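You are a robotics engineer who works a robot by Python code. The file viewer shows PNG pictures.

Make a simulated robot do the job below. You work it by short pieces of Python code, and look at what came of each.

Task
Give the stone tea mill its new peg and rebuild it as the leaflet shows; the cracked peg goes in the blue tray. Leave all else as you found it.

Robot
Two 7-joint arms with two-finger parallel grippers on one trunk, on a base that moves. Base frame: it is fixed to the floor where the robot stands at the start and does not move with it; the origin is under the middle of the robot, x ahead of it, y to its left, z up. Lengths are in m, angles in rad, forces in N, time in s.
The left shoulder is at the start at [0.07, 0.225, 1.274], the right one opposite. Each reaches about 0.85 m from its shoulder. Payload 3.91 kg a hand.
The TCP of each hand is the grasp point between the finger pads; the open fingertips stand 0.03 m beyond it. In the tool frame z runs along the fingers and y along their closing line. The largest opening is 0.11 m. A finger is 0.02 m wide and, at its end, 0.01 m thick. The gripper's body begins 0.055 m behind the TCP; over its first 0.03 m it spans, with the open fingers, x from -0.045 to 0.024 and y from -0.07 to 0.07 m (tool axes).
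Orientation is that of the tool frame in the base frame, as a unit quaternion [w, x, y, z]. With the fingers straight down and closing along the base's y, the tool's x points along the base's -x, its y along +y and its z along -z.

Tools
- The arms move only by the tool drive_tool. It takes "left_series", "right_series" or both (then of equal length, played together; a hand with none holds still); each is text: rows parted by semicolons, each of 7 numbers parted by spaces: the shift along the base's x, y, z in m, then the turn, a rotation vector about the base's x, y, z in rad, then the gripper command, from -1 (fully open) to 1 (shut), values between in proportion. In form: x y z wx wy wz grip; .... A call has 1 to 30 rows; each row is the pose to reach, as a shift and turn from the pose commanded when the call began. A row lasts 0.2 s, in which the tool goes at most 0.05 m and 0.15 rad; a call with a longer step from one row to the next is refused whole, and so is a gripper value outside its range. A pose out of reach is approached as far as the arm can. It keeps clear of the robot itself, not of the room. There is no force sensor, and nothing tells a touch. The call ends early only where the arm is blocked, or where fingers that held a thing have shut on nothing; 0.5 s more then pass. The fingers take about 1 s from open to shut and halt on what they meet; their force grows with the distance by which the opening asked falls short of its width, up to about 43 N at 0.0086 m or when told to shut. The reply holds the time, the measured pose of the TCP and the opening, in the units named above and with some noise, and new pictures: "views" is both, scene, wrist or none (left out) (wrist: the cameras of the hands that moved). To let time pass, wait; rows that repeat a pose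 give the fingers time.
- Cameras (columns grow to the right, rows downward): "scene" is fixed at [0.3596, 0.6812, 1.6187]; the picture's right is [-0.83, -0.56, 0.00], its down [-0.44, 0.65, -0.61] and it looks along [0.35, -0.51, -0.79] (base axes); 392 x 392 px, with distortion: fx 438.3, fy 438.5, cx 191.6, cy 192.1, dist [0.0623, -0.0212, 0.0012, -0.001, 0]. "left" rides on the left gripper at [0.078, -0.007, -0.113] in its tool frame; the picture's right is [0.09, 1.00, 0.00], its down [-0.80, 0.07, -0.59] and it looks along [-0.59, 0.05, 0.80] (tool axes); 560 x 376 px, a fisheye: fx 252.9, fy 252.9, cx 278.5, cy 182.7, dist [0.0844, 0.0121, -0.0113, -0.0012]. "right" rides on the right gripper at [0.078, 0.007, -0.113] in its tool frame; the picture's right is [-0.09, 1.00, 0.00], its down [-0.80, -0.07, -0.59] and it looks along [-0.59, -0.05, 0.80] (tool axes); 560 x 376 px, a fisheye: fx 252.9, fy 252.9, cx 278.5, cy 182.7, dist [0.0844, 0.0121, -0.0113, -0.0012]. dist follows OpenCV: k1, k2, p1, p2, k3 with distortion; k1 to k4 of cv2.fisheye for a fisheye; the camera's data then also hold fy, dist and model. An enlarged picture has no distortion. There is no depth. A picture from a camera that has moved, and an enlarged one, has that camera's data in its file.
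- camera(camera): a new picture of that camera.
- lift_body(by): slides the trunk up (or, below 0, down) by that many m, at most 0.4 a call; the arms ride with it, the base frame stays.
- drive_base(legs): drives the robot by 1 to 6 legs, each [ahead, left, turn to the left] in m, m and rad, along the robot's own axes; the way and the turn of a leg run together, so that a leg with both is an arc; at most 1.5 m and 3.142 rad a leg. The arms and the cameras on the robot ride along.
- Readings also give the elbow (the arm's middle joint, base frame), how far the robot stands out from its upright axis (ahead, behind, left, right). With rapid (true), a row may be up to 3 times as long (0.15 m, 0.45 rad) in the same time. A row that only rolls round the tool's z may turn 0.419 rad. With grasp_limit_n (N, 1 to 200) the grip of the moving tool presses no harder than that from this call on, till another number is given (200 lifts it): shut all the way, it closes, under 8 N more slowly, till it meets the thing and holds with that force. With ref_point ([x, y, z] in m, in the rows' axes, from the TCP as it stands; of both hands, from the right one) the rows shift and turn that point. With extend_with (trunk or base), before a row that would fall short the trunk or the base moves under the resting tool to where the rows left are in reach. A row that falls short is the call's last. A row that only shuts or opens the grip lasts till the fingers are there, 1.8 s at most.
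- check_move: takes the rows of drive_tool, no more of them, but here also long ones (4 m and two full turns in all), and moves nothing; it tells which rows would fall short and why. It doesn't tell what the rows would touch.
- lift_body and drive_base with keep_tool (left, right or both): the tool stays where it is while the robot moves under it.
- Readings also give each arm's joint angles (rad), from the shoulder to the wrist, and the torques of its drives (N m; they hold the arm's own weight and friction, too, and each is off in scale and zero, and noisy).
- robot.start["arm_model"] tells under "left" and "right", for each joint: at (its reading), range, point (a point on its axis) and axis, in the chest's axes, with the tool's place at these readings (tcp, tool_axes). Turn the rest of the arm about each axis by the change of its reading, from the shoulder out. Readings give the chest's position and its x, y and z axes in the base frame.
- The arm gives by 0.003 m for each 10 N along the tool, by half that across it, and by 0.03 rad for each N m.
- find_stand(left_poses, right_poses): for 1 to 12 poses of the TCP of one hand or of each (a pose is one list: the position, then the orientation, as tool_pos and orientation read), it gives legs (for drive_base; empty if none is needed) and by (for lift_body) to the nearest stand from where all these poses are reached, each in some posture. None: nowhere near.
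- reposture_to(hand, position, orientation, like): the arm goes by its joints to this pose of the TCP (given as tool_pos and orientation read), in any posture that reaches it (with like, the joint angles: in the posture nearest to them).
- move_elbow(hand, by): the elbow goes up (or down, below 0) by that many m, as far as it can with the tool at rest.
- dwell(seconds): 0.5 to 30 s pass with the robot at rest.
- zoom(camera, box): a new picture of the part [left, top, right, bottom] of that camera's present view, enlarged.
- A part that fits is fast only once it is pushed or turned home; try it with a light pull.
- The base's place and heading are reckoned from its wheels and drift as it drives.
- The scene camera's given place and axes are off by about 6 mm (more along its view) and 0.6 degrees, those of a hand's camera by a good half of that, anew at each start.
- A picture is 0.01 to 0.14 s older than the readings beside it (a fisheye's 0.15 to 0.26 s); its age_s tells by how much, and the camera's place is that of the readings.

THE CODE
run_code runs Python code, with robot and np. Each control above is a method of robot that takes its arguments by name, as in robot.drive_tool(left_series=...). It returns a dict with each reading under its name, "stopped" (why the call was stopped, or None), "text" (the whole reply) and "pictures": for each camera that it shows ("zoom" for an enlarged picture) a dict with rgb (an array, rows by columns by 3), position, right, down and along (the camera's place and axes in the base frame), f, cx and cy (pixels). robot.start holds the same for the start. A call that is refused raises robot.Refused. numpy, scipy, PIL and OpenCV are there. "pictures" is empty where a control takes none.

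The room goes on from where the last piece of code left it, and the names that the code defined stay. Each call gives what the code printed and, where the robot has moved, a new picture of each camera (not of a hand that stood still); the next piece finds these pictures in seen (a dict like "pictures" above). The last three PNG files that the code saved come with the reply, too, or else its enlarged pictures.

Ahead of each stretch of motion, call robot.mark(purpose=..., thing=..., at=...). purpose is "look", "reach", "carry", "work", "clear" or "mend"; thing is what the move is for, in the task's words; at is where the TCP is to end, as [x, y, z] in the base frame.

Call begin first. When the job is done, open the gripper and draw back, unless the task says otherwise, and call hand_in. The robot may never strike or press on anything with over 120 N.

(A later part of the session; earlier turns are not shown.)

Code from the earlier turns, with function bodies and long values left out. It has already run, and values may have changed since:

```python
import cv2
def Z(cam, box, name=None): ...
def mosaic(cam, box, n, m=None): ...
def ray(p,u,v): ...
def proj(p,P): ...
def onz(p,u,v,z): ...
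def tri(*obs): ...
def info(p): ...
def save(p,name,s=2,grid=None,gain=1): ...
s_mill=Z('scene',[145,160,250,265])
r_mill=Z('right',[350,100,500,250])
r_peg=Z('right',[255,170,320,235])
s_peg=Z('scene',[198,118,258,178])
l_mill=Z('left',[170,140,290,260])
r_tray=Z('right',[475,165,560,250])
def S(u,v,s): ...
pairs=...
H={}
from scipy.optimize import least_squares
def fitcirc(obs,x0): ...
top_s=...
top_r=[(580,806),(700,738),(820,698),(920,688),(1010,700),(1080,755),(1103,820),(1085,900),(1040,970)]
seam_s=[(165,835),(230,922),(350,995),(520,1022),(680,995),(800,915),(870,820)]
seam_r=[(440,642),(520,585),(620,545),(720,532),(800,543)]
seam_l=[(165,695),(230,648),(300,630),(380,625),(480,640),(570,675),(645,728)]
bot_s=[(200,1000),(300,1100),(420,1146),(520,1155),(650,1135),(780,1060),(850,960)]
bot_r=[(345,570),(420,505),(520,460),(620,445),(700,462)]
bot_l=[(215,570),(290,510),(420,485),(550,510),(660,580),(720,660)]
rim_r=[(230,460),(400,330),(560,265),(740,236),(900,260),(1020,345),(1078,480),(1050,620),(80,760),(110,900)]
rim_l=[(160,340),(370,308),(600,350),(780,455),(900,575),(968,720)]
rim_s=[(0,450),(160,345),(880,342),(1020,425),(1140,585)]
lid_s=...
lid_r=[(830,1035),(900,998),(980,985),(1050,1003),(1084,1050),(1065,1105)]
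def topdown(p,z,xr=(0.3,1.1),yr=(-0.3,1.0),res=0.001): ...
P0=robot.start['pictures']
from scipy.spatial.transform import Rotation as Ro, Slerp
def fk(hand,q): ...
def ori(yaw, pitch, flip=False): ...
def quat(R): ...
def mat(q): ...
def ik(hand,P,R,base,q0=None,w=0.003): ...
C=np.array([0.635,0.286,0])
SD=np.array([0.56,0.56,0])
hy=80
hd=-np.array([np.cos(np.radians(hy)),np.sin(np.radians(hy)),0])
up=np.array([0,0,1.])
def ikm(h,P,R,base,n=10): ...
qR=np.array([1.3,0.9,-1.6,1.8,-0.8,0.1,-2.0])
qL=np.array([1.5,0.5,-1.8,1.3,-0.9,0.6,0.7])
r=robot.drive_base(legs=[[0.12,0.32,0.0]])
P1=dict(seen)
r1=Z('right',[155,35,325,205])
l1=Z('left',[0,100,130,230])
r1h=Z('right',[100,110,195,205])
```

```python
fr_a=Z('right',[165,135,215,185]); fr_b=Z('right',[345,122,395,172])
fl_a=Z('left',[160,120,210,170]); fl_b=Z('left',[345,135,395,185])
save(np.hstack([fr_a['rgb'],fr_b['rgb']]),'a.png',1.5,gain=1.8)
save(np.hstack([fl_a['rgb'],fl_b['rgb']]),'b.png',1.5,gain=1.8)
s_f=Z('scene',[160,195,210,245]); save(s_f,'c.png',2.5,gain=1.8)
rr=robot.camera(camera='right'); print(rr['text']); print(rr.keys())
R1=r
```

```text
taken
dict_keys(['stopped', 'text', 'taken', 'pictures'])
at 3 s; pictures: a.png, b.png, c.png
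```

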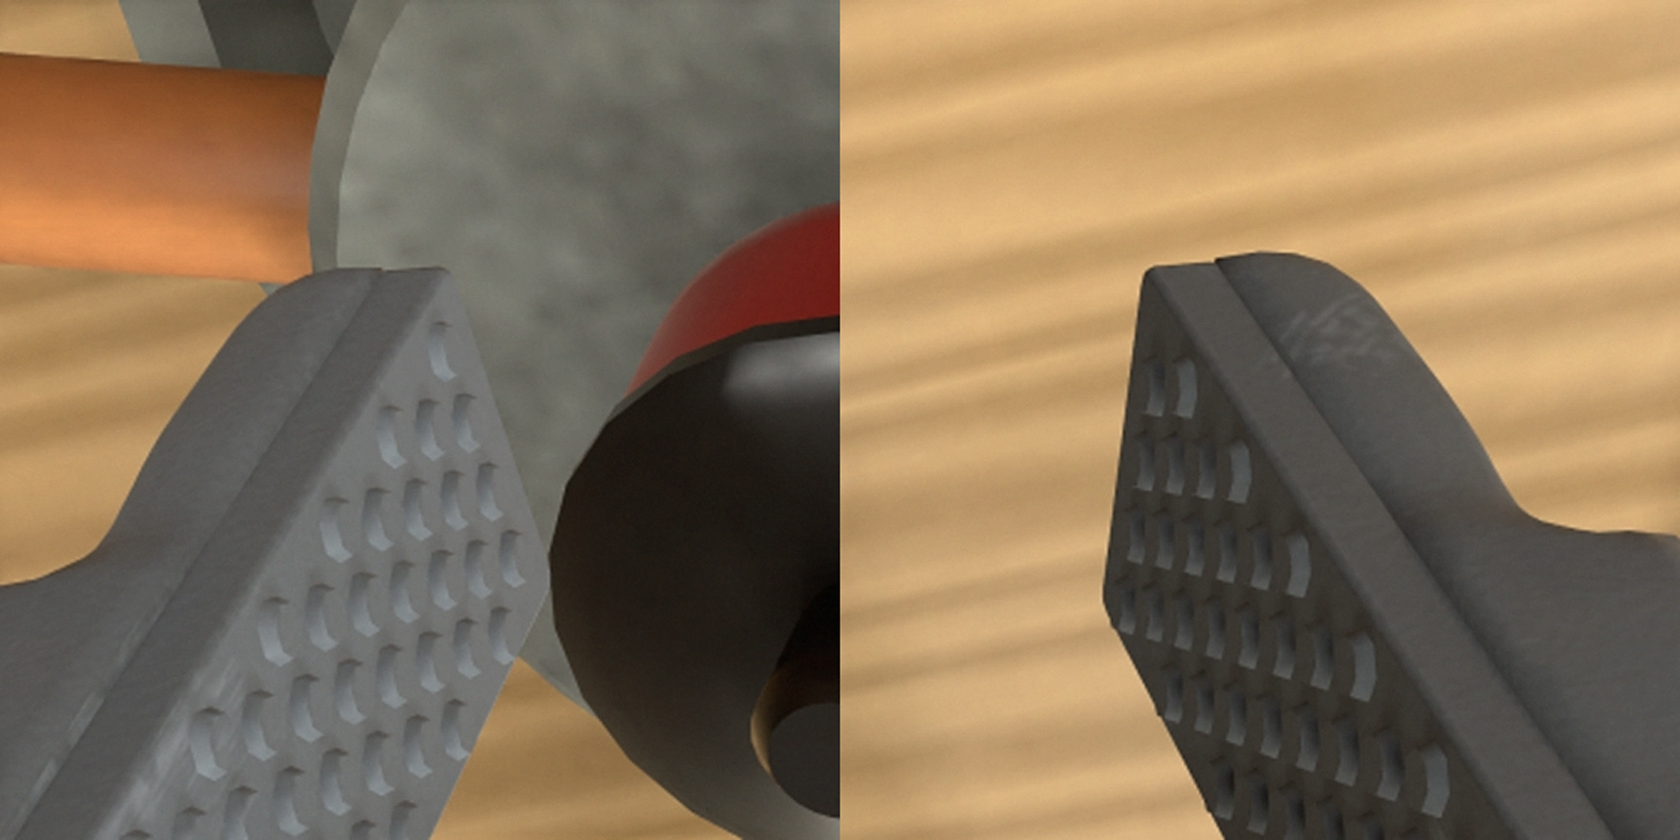

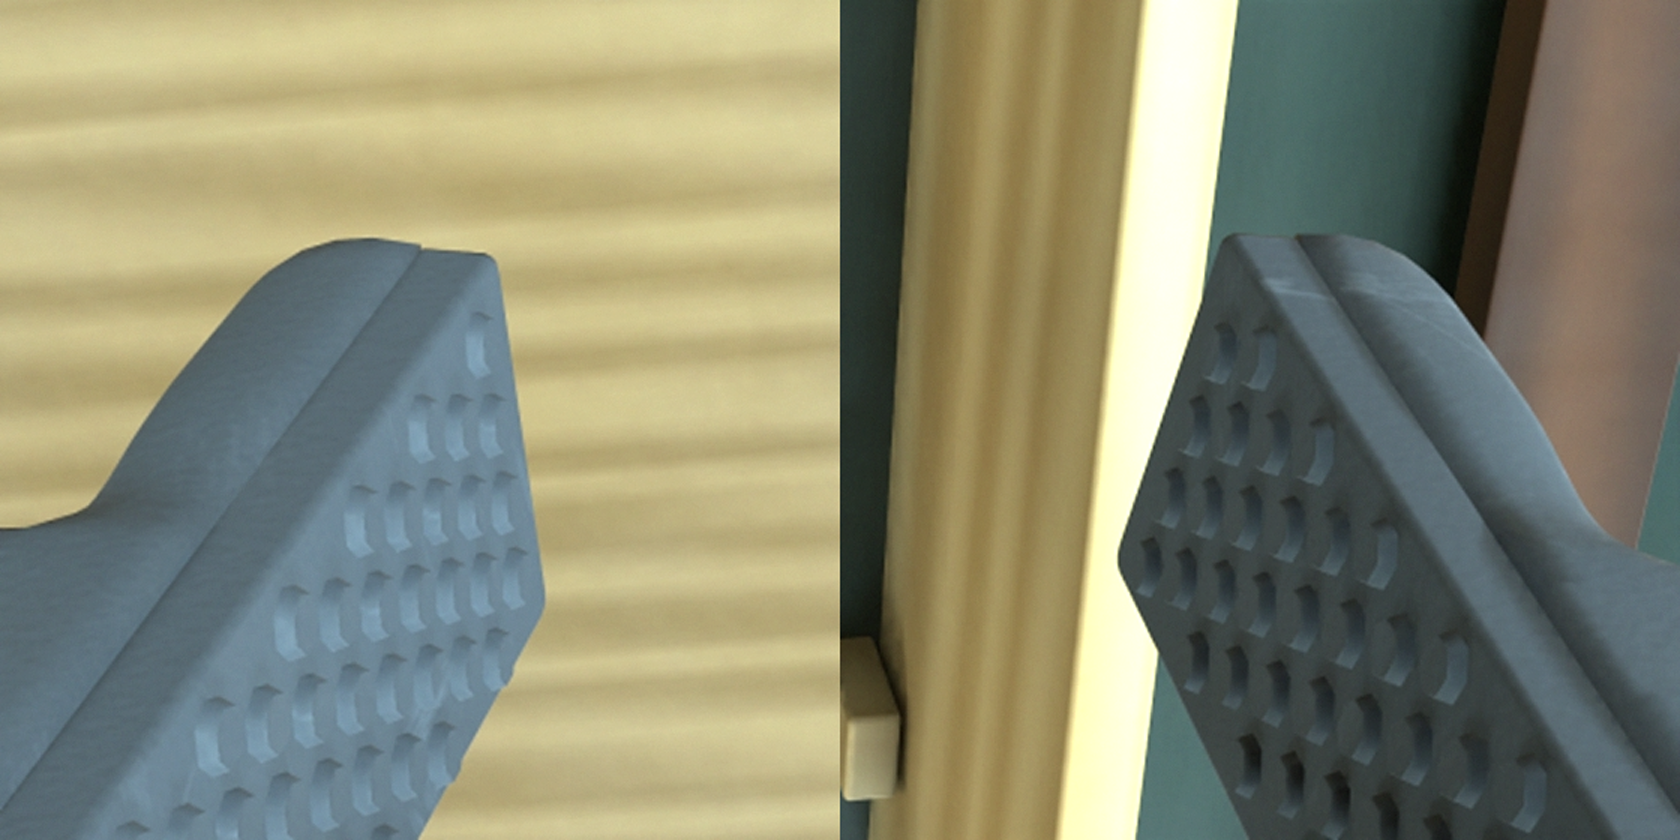

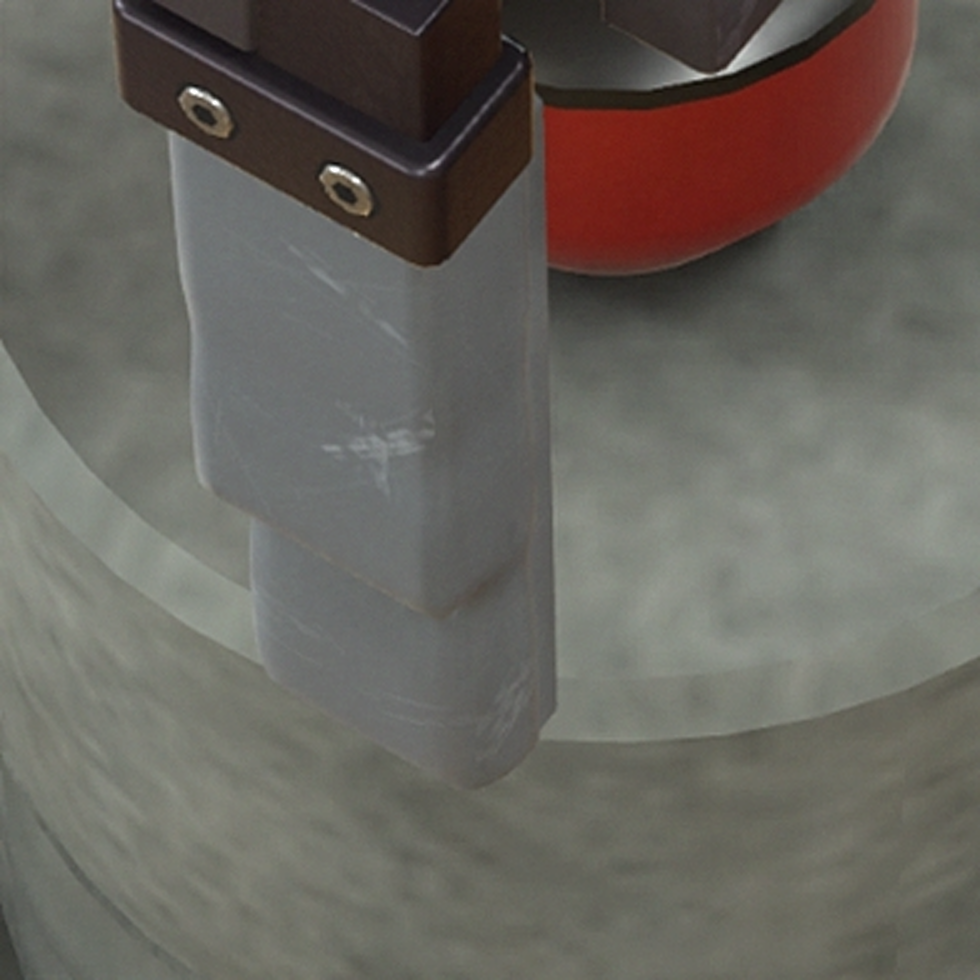

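```python
def mount(h):
    a=np.radians(5)*(1 if h=='right' else -1); c,s=np.cos(a),np.sin(a); sn=0.594; cs=np.sqrt(1-sn*sn)
    R=np.stack([[-s,c,0],[-cs*c,-cs*s,-sn],[-sn*c,-sn*s,cs]],1)
    return np.array([0.0787*c,0.0787*s,-0.1134]),R
def camR(p):
    R=np.stack([p['right'],p['down'],p['along']],1); U,_,V=np.linalg.svd(R); return U@V
def toolpose(p,h):
    t,R=mount(h); Rt=camR(p)@R.T; return np.array(p['position'])-Rt@t, Rt
def rod(v): return cv2.Rodrigues(np.array(v,float))[0]
# views: name -> (camera, shot id)
OBS=[]  # (pic, cam, shot, kind, name, Nx2 px)
def add(p,cam,shot,s,kind,name,pts,dx=0):
    pts=np.atleast_2d(np.array(pts,float))-[dx,0]; OBS.append((p,cam,shot,kind,name,(pts+.5)/s-.5))
for k,(a,b) in pairs.items(): add(s_peg,'scene','s',3,'pt',k,a); add(r_peg,'right','r0',2,'pt',k,b)
for k,a in {'A':(203,741),'B':(472,667),'C':(666,922),'D':(409,990),'A_':(283,675),'B_':(543,603),'C_':(724,854),'top':(281,987)}.items(): add(r1h,'right','r1',2.5,'pt',k,a)
add(s_peg,'scene','s',3,'pt','C_',(327,735)); add(l1,'left','l1',2.5,'pt','top',(119,886))
add(s_mill,'scene','s',3,'pt','knob',(515,213)); add(r_mill,'right','r0',2.5,'pt','knob',(984,1182)); add(r1,'right','r1',2.5,'pt','knob',(616,1254)); add(l1,'left','l1',2.5,'pt','knob',(256,1117))
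for nm,s_,r_,l_ in [('top',top_s,top_r,None),('seam',seam_s,seam_r,seam_l),('bot',bot_s,bot_r,bot_l),('rim',rim_s,rim_r,rim_l),('lid',lid_s,lid_r,None)]:
    add(s_mill,'scene','s',3,'circ',nm,s_); add(r_mill,'right','r0',2.5,'circ',nm,r_)
    if l_: add(l_mill,'left','l0',2,'circ',nm,l_)
add(r1,'right','r1',2.5,'circ','top',[(309,920),(340,810),(400,735),(520,665),(650,645),(800,675),(930,755),(1020,865),(1063,1000),(1045,1125),(975,1228),(880,1285),(790,1304)])
add(r1,'right','r1',2.5,'circ','seam',[(530,586),(600,545),(710,529),(820,548),(920,600),(1000,685),(1045,765)])
add(r1,'right','r1',2.5,'circ','bot',[(560,537),(640,487),(740,468),(850,487),(950,550),(1020,640)])
add(r1,'right','r1',2.5,'circ','rim',[(208,845),(172,660),(205,470),(310,297),(480,187),(700,143),(920,185),(1110,305),(1250,480),(1328,720),(1298,920),(1190,1100),(1040,1208)])
add(r1,'right','r1',2.5,'circ','lid',[(447,1140),(490,1050),(620,1001),(740,1040),(815,1125),(830,1210),(785,1290),(670,1325),(540,1283),(470,1215)])
add(l1,'left','l1',2.5,'circ','top',[(254,795),(280,738),(370,713),(500,735),(640,795),(760,875),(840,960),(866,1025),(835,1078),(740,1097),(620,1082),(300,900)])
add(l1,'left','l1',2.5,'circ','seam',[(660,594),(740,610),(840,650),(930,712),(1000,785),(1038,860)])
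add(l1,'left','l1',2.5,'circ','bot',[(750,534),(810,527),(900,548),(1000,600),(1090,685),(1137,780)])
add(l1,'left','l1',2.5,'circ','rim',[(435,650),(386,510),(410,420),(490,362),(610,345),(780,375),(950,448),(1100,555),(1220,680),(1298,850),(1260,955),(1100,1018),(960,1005)])
add(fr_a,'right','r1',1.5,'fing',(1,-1),(447,267)); add(fr_a,'right','r1',1.5,'fing',(-1,-1),(552,587))
add(fr_b,'right','r1',1.5,'fing',(1,1),(1144,267),840); add(fr_b,'right','r1',1.5,'fing',(-1,1),(1101,603),840)
add(fl_a,'left','l1',1.5,'fing',(1,-1),(496,254)); add(fl_a,'left','l1',1.5,'fing',(-1,-1),(547,607))
add(fl_b,'left','l1',1.5,'fing',(1,1),(1226,232),840); add(fl_b,'left','l1',1.5,'fing',(-1,1),(1116,562),840)
XOBS=[(s_f,'scene','s',(1,1),toolpose(r1,'right'),(np.array([[557,711.]])+.5)/2.5-.5)]
PAR={'scene':np.zeros(6),'right':np.zeros(6),'left':np.zeros(6),'odo':np.zeros(3),'C':np.array([.635,.286]),'fing':np.array([.0105,.055,.03]),
     'c_top':np.array([.965,.065]),'c_seam':np.array([.894,.065]),'c_bot':np.array([.85,.065]),'c_rim':np.array([.868,.125]),'c_lid':np.array([1.012,.03]),'p_knob':np.array([.632,.282,1.033]),'p_C_':np.array([.719,.05,.833])}
for k in H: PAR['p_'+k]=H[k].copy()
def campose(p,cam,shot,par):
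    R=camR(p); t=np.array(p['position'],float); c=par[cam]
    t=t+R@c[:3]; R=R@rod(c[3:])
    if 'n_'+str(shot) in par:
        c=par['n_'+shot]; t=t+c[:3]; R=rod(c[3:])@R
    if shot in('r0','l0'):
        o=par['odo']; Q=rod([0,0,o[2]]); t=Q@t+[o[0],o[1],0]; R=Q@R
    return t,R
def cor(p,cam,shot=None):
    t,R=campose(p,cam,shot,PAR); q=dict(p); q.update(position=t,right=R[:,0],down=R[:,1],along=R[:,2]); return q
def dirs(p,px):
    d=np.stack([(px[:,0]-p['cx'])/p['f'],(px[:,1]-p['cy'])/p['f'],np.ones(len(px))],1); return d/np.linalg.norm(d,axis=1)[:,None]
def BA(verbose=True):
    for o in OBS:
        if o[2]!='s': PAR.setdefault('n_'+o[2],np.zeros(6))
    keys=list(PAR); sl={}; i=0
    for k in keys: sl[k]=slice(i,i+len(PAR[k])); i+=len(PAR[k])
    def res(x,rep=False):
        par={k:x[sl[k]] for k in keys}; out=[]
        for p,cam,shot,kind,name,px in OBS:
            sg=0.0004 if cam=='scene' else 0.0010
            d=dirs(p,px)
            if kind=='fing':
                t,R=mount(cam); c=par[cam]; t=t+R@c[:3]; R=R@rod(c[3:])
                v=par['fing']*[name[0],name[1],1]-t; e=np.cross(R@d[0],v/np.linalg.norm(v))/0.001
            else:
                t,R=campose(p,cam,shot,par); d=d@R.T
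                if kind=='pt':
                    v=par['p_'+name]-t; e=np.cross(d[0],v/np.linalg.norm(v))/sg
                else:
                    z,rad=par['c_'+name]; L=(z-t[2])/d[:,2]; Q=(t+d*L[:,None])[:,:2]-par['C']; n=np.linalg.norm(Q,axis=1); u=Q/n[:,None]
                    sc=np.abs(d[:,2])/np.sqrt(d[:,2]**2+((u*d[:,:2]).sum(1))**2)
                    e=(n-rad)*sc/np.hypot(L*sg,0.0008 if name=='lid' else 0.0003)
            out.append(e)
            if rep and np.abs(e).max()>2.5: print(shot,kind,name,e.round(1))
        for p,cam,shot,name,(tp,tR),px in XOBS:
            t,R=campose(p,cam,shot,par); v=tp+tR@(par['fing']*[name[0],name[1],1])-t; e=np.cross(R@dirs(p,px)[0],v)/0.0007; out.append(e)
            if rep: print('x',e.round(1))
        out+= [par['scene']/[.004,.004,.007,.006,.006,.006],par['right']/([.002]*3+[.0035]*3),par['left']/([.002]*3+[.0035]*3),par['odo']/[.006,.006,.01],(par['fing']-[.0105,.055,.03])/[.002,.0003,.002]]
        out+=[par[k]/([.0005]*3+[.0012]*3) for k in keys if k.startswith('n_')]
        return np.concatenate(out)
    o=least_squares(res,np.concatenate([PAR[k] for k in keys]),x_scale=0.001)
    sd=np.sqrt(np.diag(np.linalg.inv(o.jac.T@o.jac)))
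    for k in keys:
        PAR[k]=o.x[sl[k]].copy()
        if verbose: print(k,PAR[k].round(4),'+-',sd[sl[k]].round(4))
    res(o.x,True); print('rms',np.sqrt(np.mean(o.fun**2)))
BA()
```

```text
scene [-0.0015  0.0005  0.0109 -0.0113 -0.0037  0.0002] +- [0.0011 0.0013 0.0017 0.0015 0.0015 0.002 ]
right [ 0.001  -0.0003 -0.0027  0.0065  0.0013  0.0001] +- [0.0003 0.0007 0.001  0.0017 0.0015 0.0012]
left [ 0.0003 -0.0002  0.0042  0.003  -0.0046  0.0023] +- [0.0003 0.0007 0.001  0.0018 0.0016 0.0011]
odo [0.0023 0.0038 0.0001] +- [0.0012 0.002  0.0028]
C [0.632  0.2911] +- [0.0007 0.0007]
fing [0.0097 0.0554 0.0277] +- [0.0001 0.0002 0.0012]
c_top [0.9623 0.0649] +- [0.0014 0.0002]
c_seam [0.8976 0.0652] +- [0.0015 0.0003]
c_bot [0.8513 0.0648] +- [0.0016 0.0003]
c_rim [0.8669 0.1226] +- [0.0015 0.0003]
c_lid [1.0094 0.0293] +- [0.0014 0.0002]
p_knob [0.6316 0.2909 1.0304] +- [0.0007 0.0007 0.0014]
p_C_ [0.7225 0.0588 0.8204] +- [0.0031 0.0046 0.0061]
p_A [0.6831 0.0014 0.842 ] +- [0.0012 0.0014 0.0019]
p_B [0.6736 0.0501 0.8422] +- [0.0011 0.0012 0.0018]
p_C [0.7223 0.0591 0.8418] +- [0.0012 0.0013 0.0019]
p_D [0.7318 0.0105 0.8418] +- [0.0013 0.0014 0.002 ]
p_A_ [0.6832 0.0013 0.8202] +- [0.0012 0.0014 0.002 ]
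p_B_ [0.6736 0.05   0.8208] +- [0.0011 0.0013 0.0019]
p_top [0.7028 0.0302 0.885 ] +- [0.0011 0.0013 0.0018]
n_r0 [-0.      0.     -0.0001  0.0001  0.0008 -0.    ] +- [0.0005 0.0005 0.0004 0.0011 0.0011 0.0011]
n_r1 [ 0.     -0.0002  0.0004 -0.0003 -0.0003  0.0001] +- [0.0004 0.0004 0.0004 0.001  0.001  0.0011]
n_l1 [-0.0001 -0.0001 -0.0004 -0.0001  0.0009 -0.0004] +- [0.0005 0.0005 0.0005 0.0011 0.0011 0.001 ]
n_l0 [ 0.      0.      0.0002 -0.0004 -0.0004  0.0001] +- [0.0005 0.0005 0.0005 0.0011 0.0011 0.0011]
s circ top [-2.5 -1.   1.9  0.7 -0.1  0.4  0.3 -1.3 -0.1 -0.   0.5  3.1 -1.8]
s circ rim [ 0.5 -2.5 -1.   3.2 -0.1]
l0 circ rim [-0.4  1.4  1.4 -3.  -2.8  1.3]
l1 circ rim [-0.6 -0.2  0.1  0.3  0.5  0.6  0.6 -1.1 -0.6  2.7  0.6 -0.1 -0. ]
x [-0.8 -0.1 -0.2]
rms 0.7782060838020143
at 3 s; pictures: none, as the robot has not moved
```

```python
C=np.array([*PAR['C'],0]); ZT=0.8205
sil=[(cor(s_mill,'scene'),3,[(795,248),(900,157),(995,76),(880,336),(980,252),(1072,170)]),
     (cor(r1h,'right','r1'),2.5,[(690,408),(950,428),(1230,448),(700,602),(950,620),(1180,637)]),
     (cor(l1,'left','l1'),2.5,[(120,728),(250,755),(100,807),(245,834)])]
def f(x):
    a=np.array([np.cos(x[0]),np.sin(x[0]),0]); p0=C+up*x[1]; out=[]
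    for p,s,pts in sil:
        for u,v in pts:
            o,d=ray(p,*S(u,v,s)); n=np.cross(a,d); out.append(abs((o-p0)@n)/np.linalg.norm(n)-x[2])
    return out
o=least_squares(f,[np.radians(80),.94,.011],x_scale=[.01,.001,.001]); print(np.degrees(o.x[0]),o.x,o.fun.round(4))
E,e=tri((cor(s_mill,'scene'),*S(1038,122,3)),(cor(r_mill,'right','r0'),*S(114,826,2.5))); print(E,e,np.linalg.norm((E-C)[:2]))
hy=np.degrees(o.x[0]); ZH=o.x[1]
# neighbouring board: top corners
a0=cor(P0['left'],'left','l0'); a1=cor(P1['left'],'left','l1')
print(tri((a0,483,140),(a1,364,55)), tri((a0,509,164),(a1,355,226)))
rt=cor(r_tray,'right','r0')
for uv in [(310,405),(760,366),(155,618)]: print(onz(rt,*S(*uv,2),ZT))
save(topdown(cor(P1['right'],'right','r1'),ZT,yr=(-0.2,1.1)),'a.png',1)
save(topdown(a1,ZT,yr=(-0.2,1.1)),'b.png',1)
save(Z('scene',[140,40,310,210]),'c.png',2.5,gain=1.8)
```

```text
80.40288866512005 [1.4033 0.9369 0.0107] [-0.0002  0.0002  0.0003 -0.      0.0003 -0.0001  0.0001  0.0001  0.0004  0.0001  0.     -0.      0.     -0.0007 -0.0004 -0.0001]
[0.611  0.1561 0.9338] [0.0004743548003380662, 0.0004743548003379851] 0.13656639827335454
(array([0.4068, 0.8591, 0.8064]), [0.0007125270799851095, 0.0007125270799851296]) (array([0.407 , 0.7351, 1.0775]), [0.08845759633984851, 0.08845759633984838])
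[0.7457 0.6097 0.8205]
[0.7408 0.7606 0.8205]
[0.8586 0.6106 0.8205]
at 3 s; pictures: a.png, b.png, c.png
```

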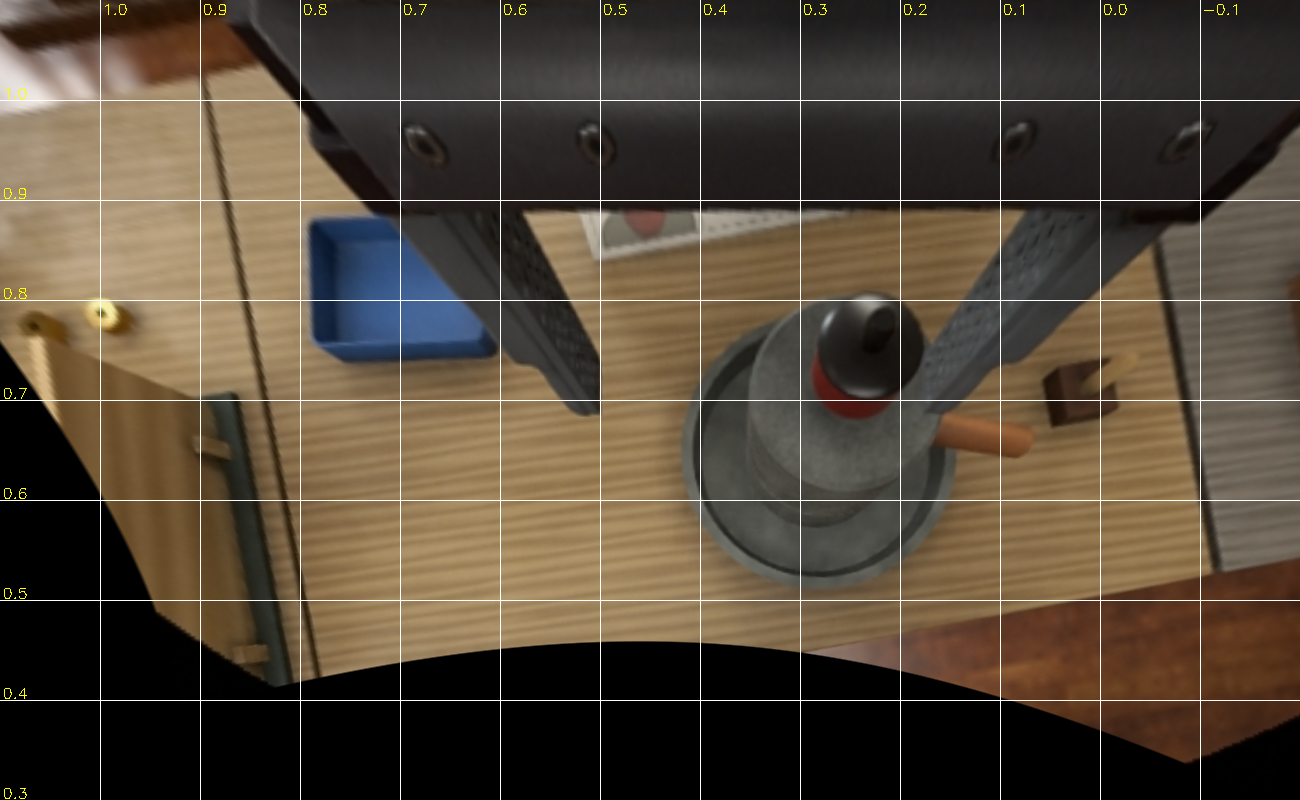

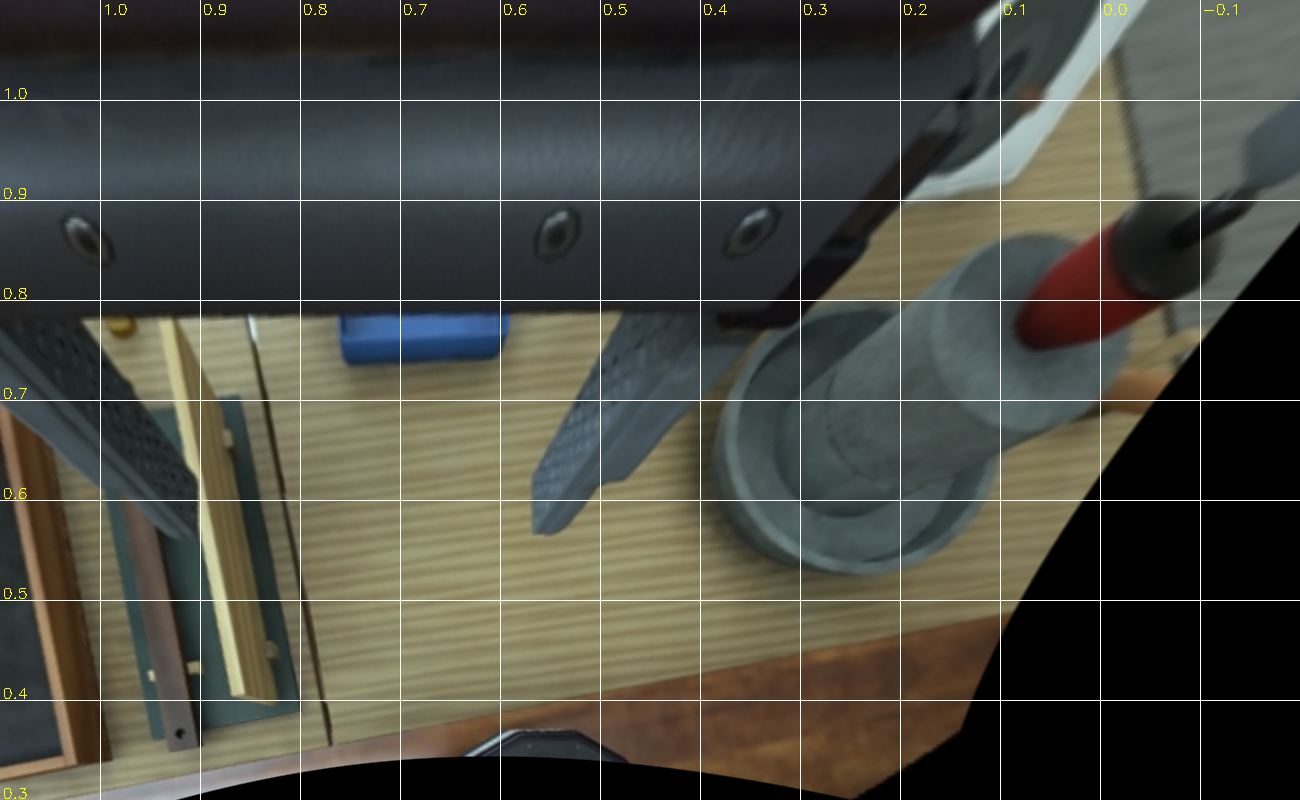

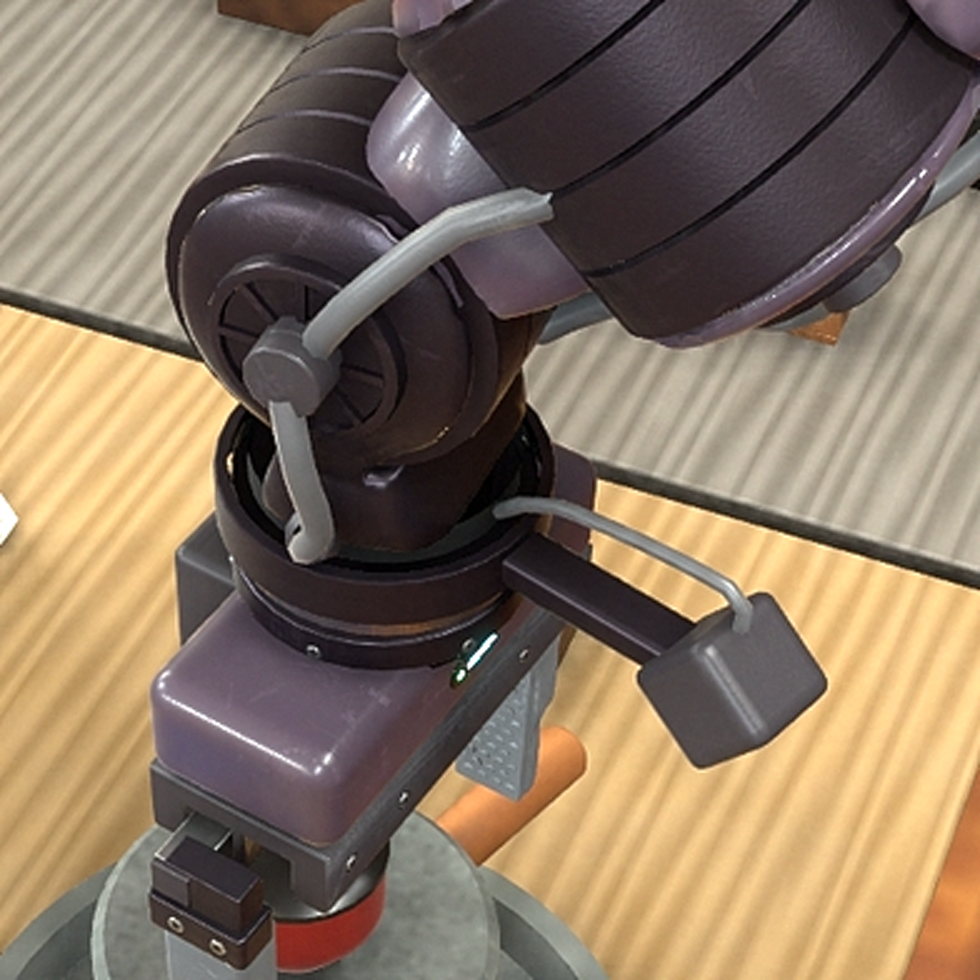

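```python
ax=np.array([np.cos(np.radians(hy)),np.sin(np.radians(hy)),0]); lat=np.array([ax[1],-ax[0],0])  # ax: from handle to left side
CMD={'right':list(toolpose(r1,'right'))+[0.11],'left':list(toolpose(l1,'left'))+[0.11]}
def gcmd(gap): return float(np.clip(1-gap/0.055,-1,1))
from scipy.interpolate import PchipInterpolator
def path(h,wps,ease=True):
    # wps: list of (row index, pos or None, R or None, gap or None); smooth through them
    p,R,g=CMD[h]; T=[0];Ps=[p];Rs=[R];G=[g]
    for t,p_,R_,g_ in wps:
        T.append(t);Ps.append(Ps[-1] if p_ is None else np.array(p_,float));Rs.append(Rs[-1] if R_ is None else R_);G.append(G[-1] if g_ is None else g_)
    V=np.array([np.concatenate([a,Ro.from_matrix(b@R.T).as_rotvec()]) for a,b in zip(Ps,Rs)])
    if ease: f=PchipInterpolator([-1]+T+[T[-1]+1],np.vstack([V[0],V,V[-1]]))
    else: f=lambda t: np.array([np.interp(t,T,V[:,k]) for k in range(6)])
    return [(f(t)[:3],rod(f(t)[3:])@R,float(np.interp(t,T,G))) for t in range(1,T[-1]+1)]
def rows(h,pl):
    p0,R0,_=CMD[h]
    return '; '.join(' '.join('%.5f'%v for v in [*(p-p0),*Ro.from_matrix(R@R0.T).as_rotvec(),gcmd(g)]) for p,R,g in pl)
def steps(h,pl):
    L=[CMD[h]]+pl
    return max(np.linalg.norm(a[0]-b[0]) for a,b in zip(L,L[1:])), max(Ro.from_matrix(a[1]@b[1].T).magnitude() for a,b in zip(L,L[1:]))
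def rep(r,hands=('left','right')):
    print('t',r['t'],'stopped',r['stopped'],'chest',r['chest position'],'base',r['robot x, y, heading'])
    for h in hands:
        p=np.array(r[h+'_tool_pos']); R=mat(r[h+'_orientation'])
        print(h,p,'dev mm',((p-CMD[h][0])*1e3).round(1),'rot',Ro.from_matrix(R@CMD[h][1].T).as_rotvec().round(3),'gap',r[h+'_finger_gap'],'\n   q',r[h+'_joint angles'],'tau',r[h+'_joint torques'],'elbow',r[h+'_elbow'])
LOG=[]
def go(check=False,**kw):
    hands=[h for h in('left','right') if h in kw]; pls={h:kw.pop(h) for h in hands}
    a={h+'_series':rows(h,pls[h]) for h in hands}
    if check:
        print({h:steps(h,pls[h]) for h in hands}); print(robot.check_move(**a)['text']); return
    r=robot.drive_tool(**a,**kw); LOG.append(r)
    for h in hands: CMD[h]=list(pls[h][-1])
    rep(r,hands)
    if r['stopped']: print(r['text']); raise RuntimeError('stopped')
    return r
BASE=(0.122,0.325,0.006,0)
pL=np.array([0.56,0.57,1.11]); RL=ori(-60,45)
q,e,mg,el=ik('left',pL,RL,BASE,qL); print(q,e,mg,el)
robot.mark(purpose='reach',thing='upper stone of the tea mill',at=pL.tolist())
r=robot.reposture_to(hand='left',position=pL.tolist(),orientation=quat(RL),like=q.tolist())
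CMD['left']=[pL,RL,0.11]; rep(r)
```

```text
[ 1.4188  1.6009 -1.3359  2.1845 -0.8963  0.3672  1.2642] 2.717251978775439e-05 0.32881240897257724 [0.1999 0.8505 1.2795]
t 6.4 stopped None chest [0.1259, 0.3276, 1.2736] base [0.1221, 0.3238, 0.007]
left [0.5602 0.5702 1.1091] dev mm [ 0.2  0.2 -0.9] rot [-0.001  0.002  0.002] gap 0.1102 
   q [1.276, 1.611, -1.18, 2.201, -0.895, 0.368, 1.276] tau [8.59, 2.83, 6.94, 0.14, 1.17, 0.25, 0.11] elbow [0.1971, 0.8513, 1.2805]
right [0.5638 0.3552 1.1212] dev mm [ 0.8 -0.5  0.3] rot [0.001 0.    0.   ] gap 0.11 
   q [2.41, 0.024, -2.176, 1.721, -0.869, 0.747, -3.005] tau [13.59, 5.76, 5.13, -5.57, -0.11, 0.04, -0.15] elbow [0.4044, 0.1084, 1.4892]
at 6 s; pictures: scene, left
```

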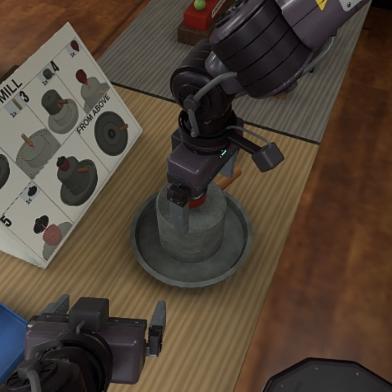

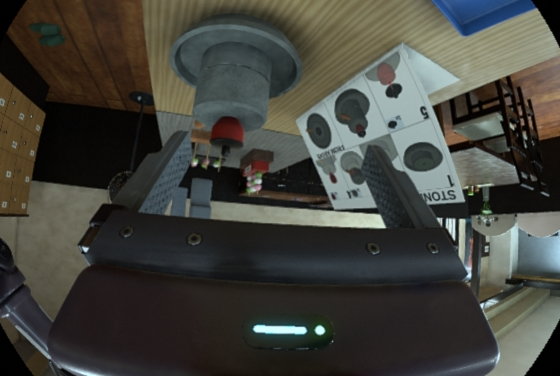

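```python
P2=dict(seen)
lf=Z('left',[300,40,470,210]); save(lf['rgb'][::-1,::-1],'a.png',2.3,gain=1.4)
l2=Z('left',[162,8,312,158]); save(l2,'b.png',2.5,gain=1.5)
```

```text
at 6 s; pictures: a.png, b.png
```

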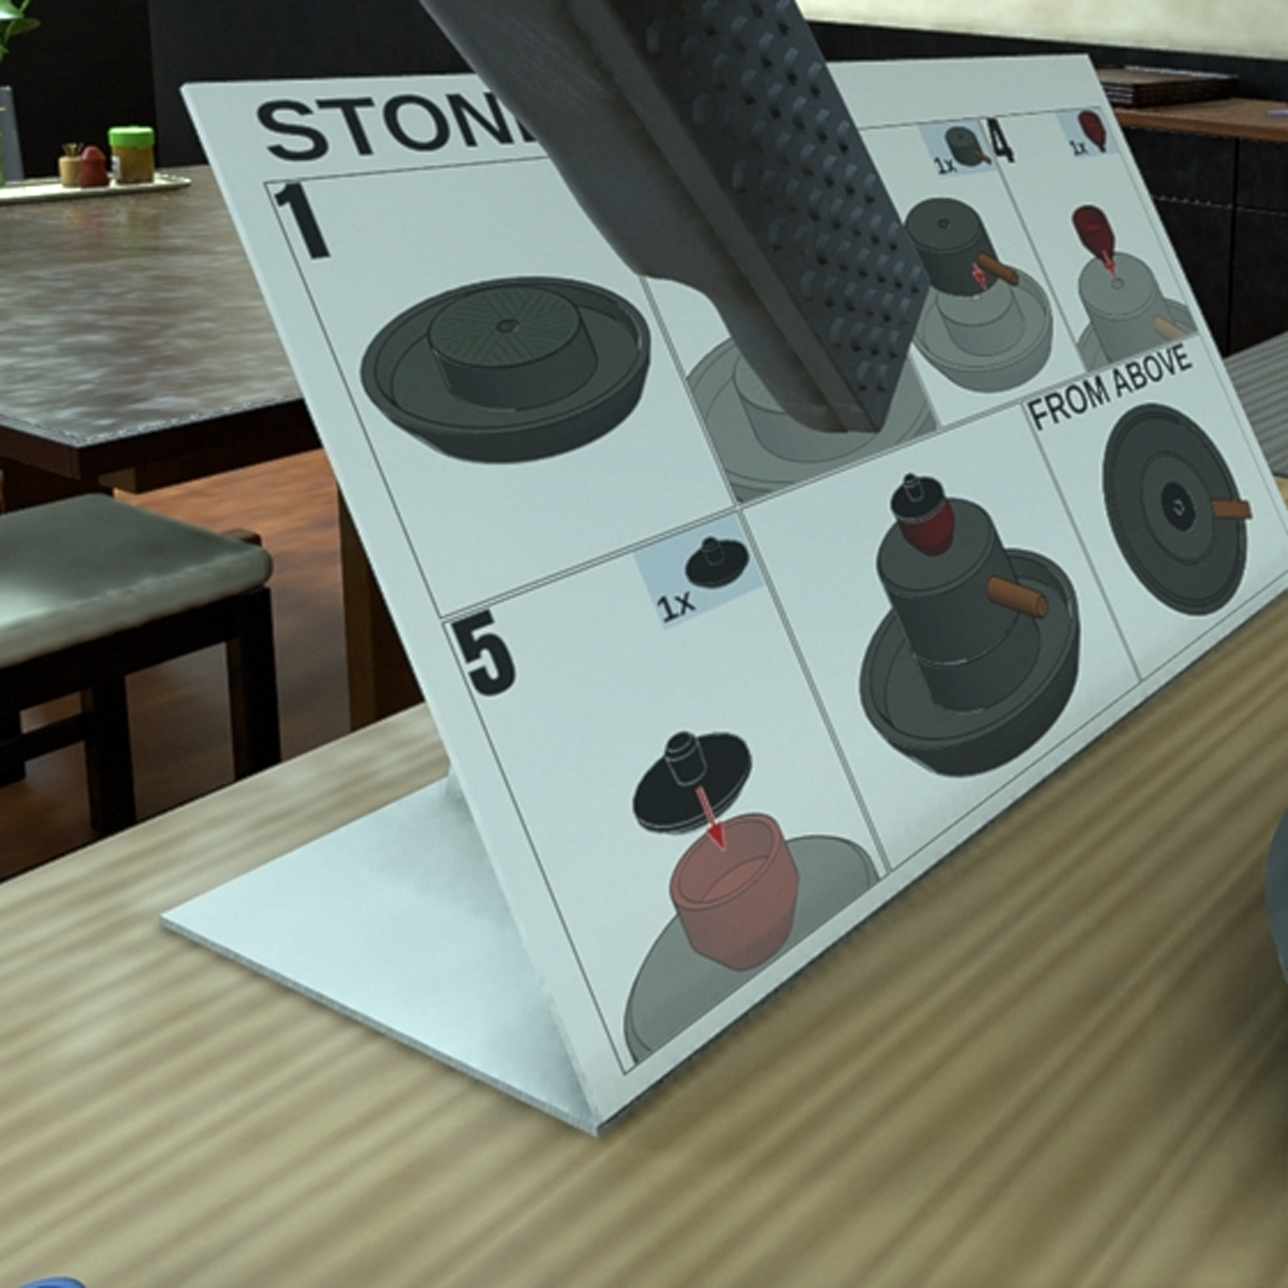

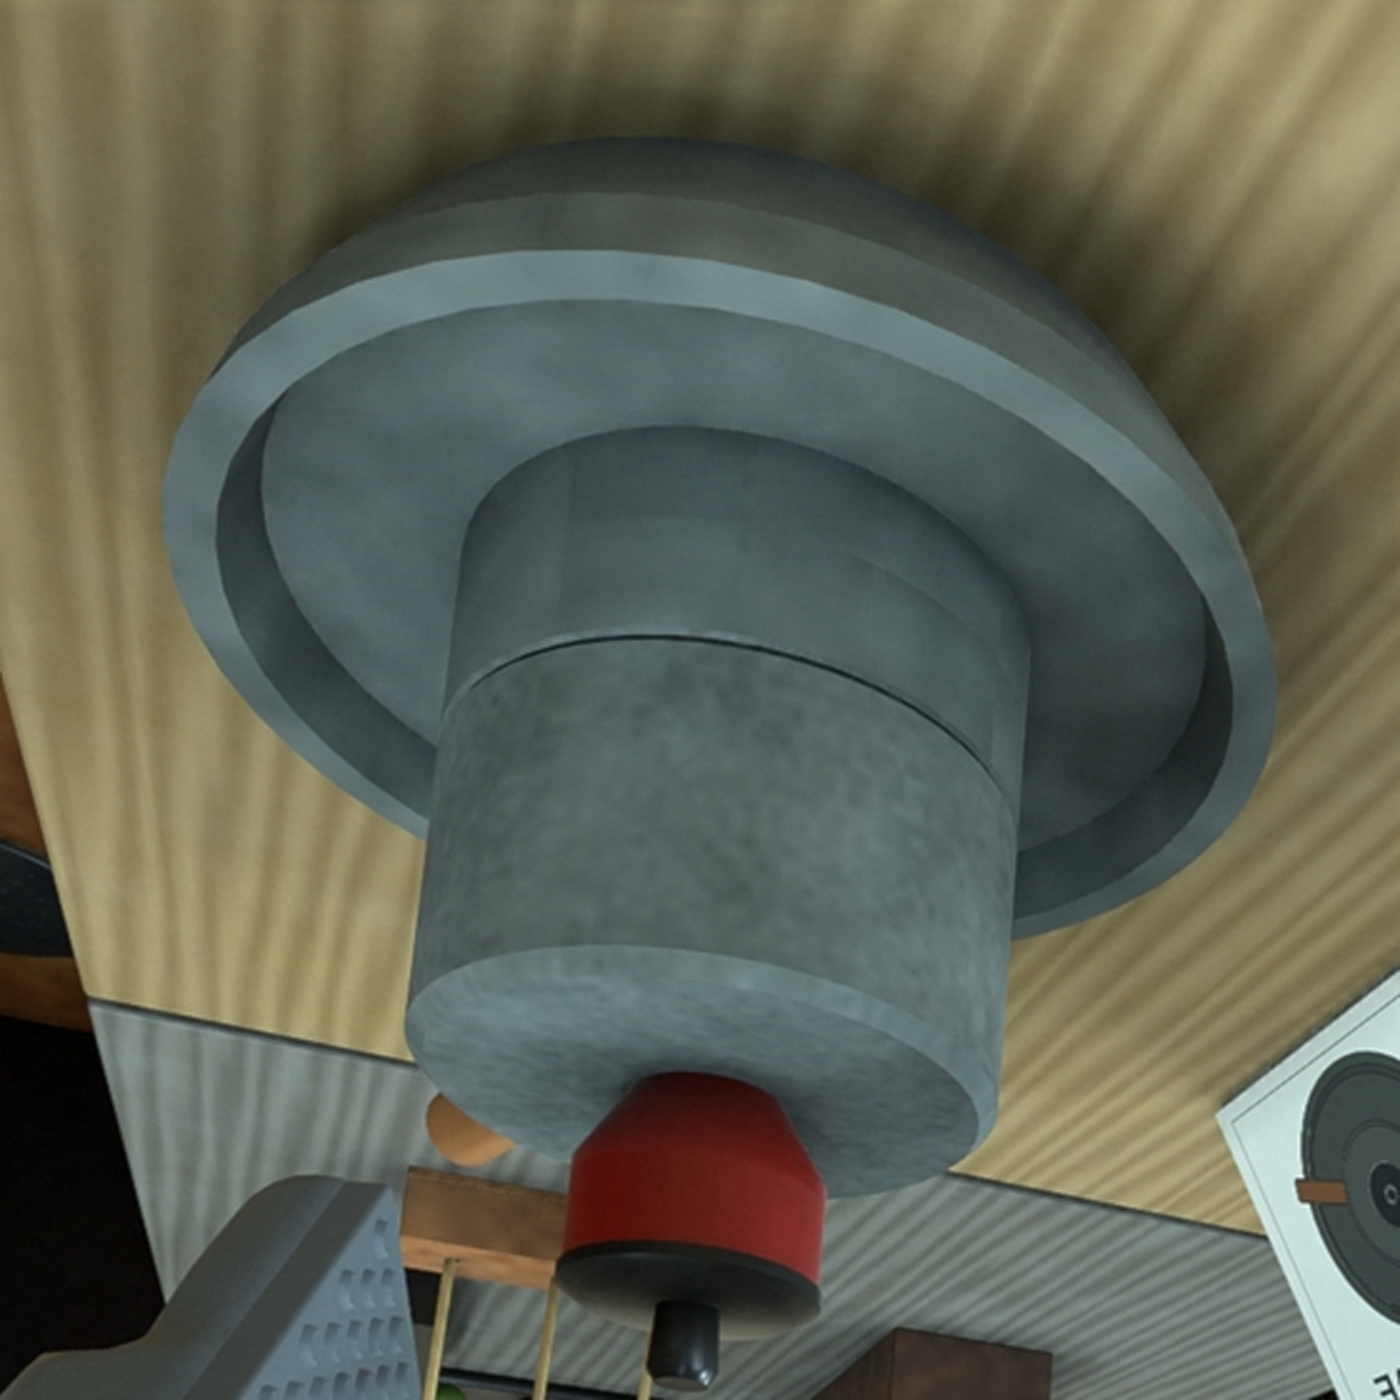

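```python
add(l2,'left','l2',2.5,'circ','top',[(405,1025),(435,980),(520,951),(620,944),(740,957),(860,993),(950,1042),(997,1105),(965,1160),(870,1193),(540,1152),(450,1100)])
add(l2,'left','l2',2.5,'circ','seam',[(470,687),(540,650),(640,636),(750,648),(860,681),(950,732),(1000,785)])
add(l2,'left','l2',2.5,'circ','bot',[(480,505),(560,445),(680,425),(800,445),(910,495),(1000,570)])
add(l2,'left','l2',2.5,'circ','rim',[(420,835),(270,725),(185,610),(163,510),(210,385),(340,295),(590,249),(820,283),(1020,360),(1180,475),(1277,700),(1230,830),(1130,902),(1025,938)])
BA()
C=np.array([*PAR['C'],0])
# profile of hopper and lid from silhouettes
def prof(p,s,pts,c=None):
    c=C if c is None else c
    for u,v in pts:
        o,d=ray(p,*S(u,v,s)); t=((c-o)[:2]@d[:2])/(d[:2]@d[:2]); Q=o+t*d
        print((u,v),'r %.4f z %.4f'%(np.cross(d[:2]/np.linalg.norm(d[:2]),(Q-c)[:2]),Q[2]))
prof(cor(l2,'left','l2'),2.5,[(630,1090),(775,1100),(571,1165),(826,1185),(564,1255),(821,1285),(555,1275),(822,1305),(653,1310),(719,1315),(646,1365),(717,1372)])
```

```text
scene [-0.0014  0.0007  0.011  -0.0123 -0.0038 -0.0001] +- [0.0011 0.0012 0.0016 0.0014 0.0015 0.002 ]
right [ 0.0009 -0.001  -0.0019  0.0072  0.0017  0.0001] +- [0.0003 0.0006 0.0007 0.0017 0.0015 0.0012]
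left [ 0.0002 -0.0008  0.0052  0.0043 -0.0041  0.0028] +- [0.0003 0.0006 0.0007 0.0015 0.0015 0.001 ]
odo [ 0.0022  0.0041 -0.0002] +- [0.0012 0.0019 0.0027]
C [0.6318 0.2915] +- [0.0006 0.0006]
fing [0.0097 0.0554 0.029 ] +- [0.0001 0.0002 0.001 ]
c_top [0.9612 0.065 ] +- [0.0009 0.0002]
c_seam [0.8964 0.0653] +- [0.001  0.0003]
c_bot [0.8499 0.0648] +- [0.0011 0.0003]
c_rim [0.8655 0.1227] +- [0.001  0.0003]
c_lid [1.0083 0.0293] +- [0.0009 0.0002]
p_knob [0.6315 0.2912 1.0292] +- [0.0006 0.0006 0.0009]
p_C_ [0.7224 0.059  0.8187] +- [0.0031 0.0046 0.0059]
p_A [0.683  0.0016 0.8404] +- [0.0011 0.0013 0.0015]
p_B [0.6734 0.0504 0.8407] +- [0.001  0.0012 0.0014]
p_C [0.7222 0.0594 0.8403] +- [0.0011 0.0012 0.0014]
p_D [0.7317 0.0107 0.8402] +- [0.0012 0.0014 0.0015]
p_A_ [0.683  0.0015 0.8186] +- [0.0011 0.0014 0.0016]
p_B_ [0.6734 0.0502 0.8193] +- [0.001  0.0012 0.0014]
p_top [0.7027 0.0304 0.8834] +- [0.001  0.0013 0.0013]
n_r0 [-0.0001 -0.      0.      0.0001  0.0008 -0.0001] +- [0.0005 0.0005 0.0004 0.0011 0.0011 0.0011]
n_r1 [-0.0001  0.      0.0005 -0.     -0.0002  0.0002] +- [0.0004 0.0004 0.0004 0.001  0.001  0.0011]
n_l1 [-0.0002  0.0001 -0.0002 -0.0003  0.0006 -0.0002] +- [0.0004 0.0005 0.0005 0.001  0.001  0.001 ]
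n_l0 [ 0.0001  0.0001  0.0004 -0.0004 -0.0007  0.0002] +- [0.0005 0.0005 0.0005 0.0011 0.001  0.0011]
n_l2 [ 0.0002 -0.0005 -0.0005  0.0011 -0.      0.0001] +- [0.0004 0.0005 0.0004 0.001  0.0011 0.001 ]
s circ top [-2.5 -0.9  1.9  0.7 -0.1  0.4  0.3 -1.3 -0.1 -0.1  0.4  3.  -1.8]
s circ rim [ 0.5 -2.6 -1.   3.2 -0.1]
l0 circ rim [-0.5  1.3  1.2 -3.1 -2.9  1.2]
l2 circ rim [-0.9  0.1  1.3  0.8 -0.6 -1.4 -0.2 -0.   1.3  2.7 -0.4  0.9 -0.3 -0.5]
x [-0.9 -0.2 -0.2]
rms 0.7930192767282473
(630, 1090) r -0.0171 z 0.9647
(775, 1100) r 0.0147 z 0.9619
(571, 1165) r -0.0278 z 0.9843
(826, 1185) r 0.0277 z 0.9806
(564, 1255) r -0.0273 z 1.0047
(821, 1285) r 0.0285 z 1.0040
(555, 1275) r -0.0287 z 1.0094
(822, 1305) r 0.0291 z 1.0085
(653, 1310) r -0.0074 z 1.0140
(719, 1315) r 0.0069 z 1.0132
(646, 1365) r -0.0077 z 1.0265
(717, 1372) r 0.0076 z 1.0262
at 6 s; pictures: none, as the robot has not moved
```

```python
ZT=0.819; ZH=0.9355
RLl=ori(-90,45); fw=np.array([0,-1.,0])
pLid=C+fw*0.007+up*1.022-0.03*RLl[:,2]
RRh=ori(hy,90,1)
L=path('left',[(10,pLid-0.05*RLl[:,2],RLl,0.04),(14,pLid,None,None)])
R_=path('right',[(5,[0.585,0.235,1.125],ori(-30,90),0.10),(10,[0.605,0.18,1.12],ori(-71.5,90),0.09),(14,[0.612,0.175,1.11],RRh,0.085)])
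# even turning
R_=[(p,ori(-(180-hy)*(i+1)/14,90),g) for i,(p,_,g) in enumerate(R_)]
go(check=True,left=L,right=R_)
```

```text
{'left': (np.float64(0.03355193175516779), 0.07749261878854823), 'right': (np.float64(0.03259651083397423), 0.12801400681421723)}
every row is in reach
at 6 s; pictures: scene
```

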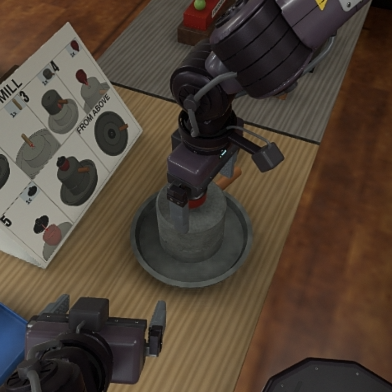

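```python
robot.mark(purpose='reach',thing='lid of the tea mill',at=pLid.tolist())
r=go(left=L,right=R_)
l3=Z('left',[195,90,365,260]); save(l3,'a.png',2,gain=1.6)
s3=Z('scene',[155,155,230,230]); save(s3,'b.png',2.5,gain=1.6)
```

```text
t 10.3 stopped None chest [0.1268, 0.3244, 1.2749] base [0.1221, 0.3238, 0.007]
left [0.6315 0.3068 1.0431] dev mm [-0.3  1.1 -0.1] rot [-0.001  0.002 -0.002] gap 0.04 
   q [1.374, 0.634, -1.421, 1.653, -0.948, 0.267, 1.042] tau [18.21, -0.31, 8.02, 1.4, 1.13, 0.46, 0.07] elbow [0.4357, 0.7127, 1.2278]
right [0.6113 0.1724 1.1127] dev mm [-0.7 -2.6  2.7] rot [ 0.     0.003 -0.001] gap 0.0861 
   q [2.283, 0.517, -2.19, 1.782, -1.22, 0.545, -1.799] tau [14.32, -0.25, 6.57, -4.59, 0.02, 0.03, -0.21] elbow [0.4039, -0.0319, 1.4423]
at 10 s; pictures: scene, right, left, a.png, b.png
```

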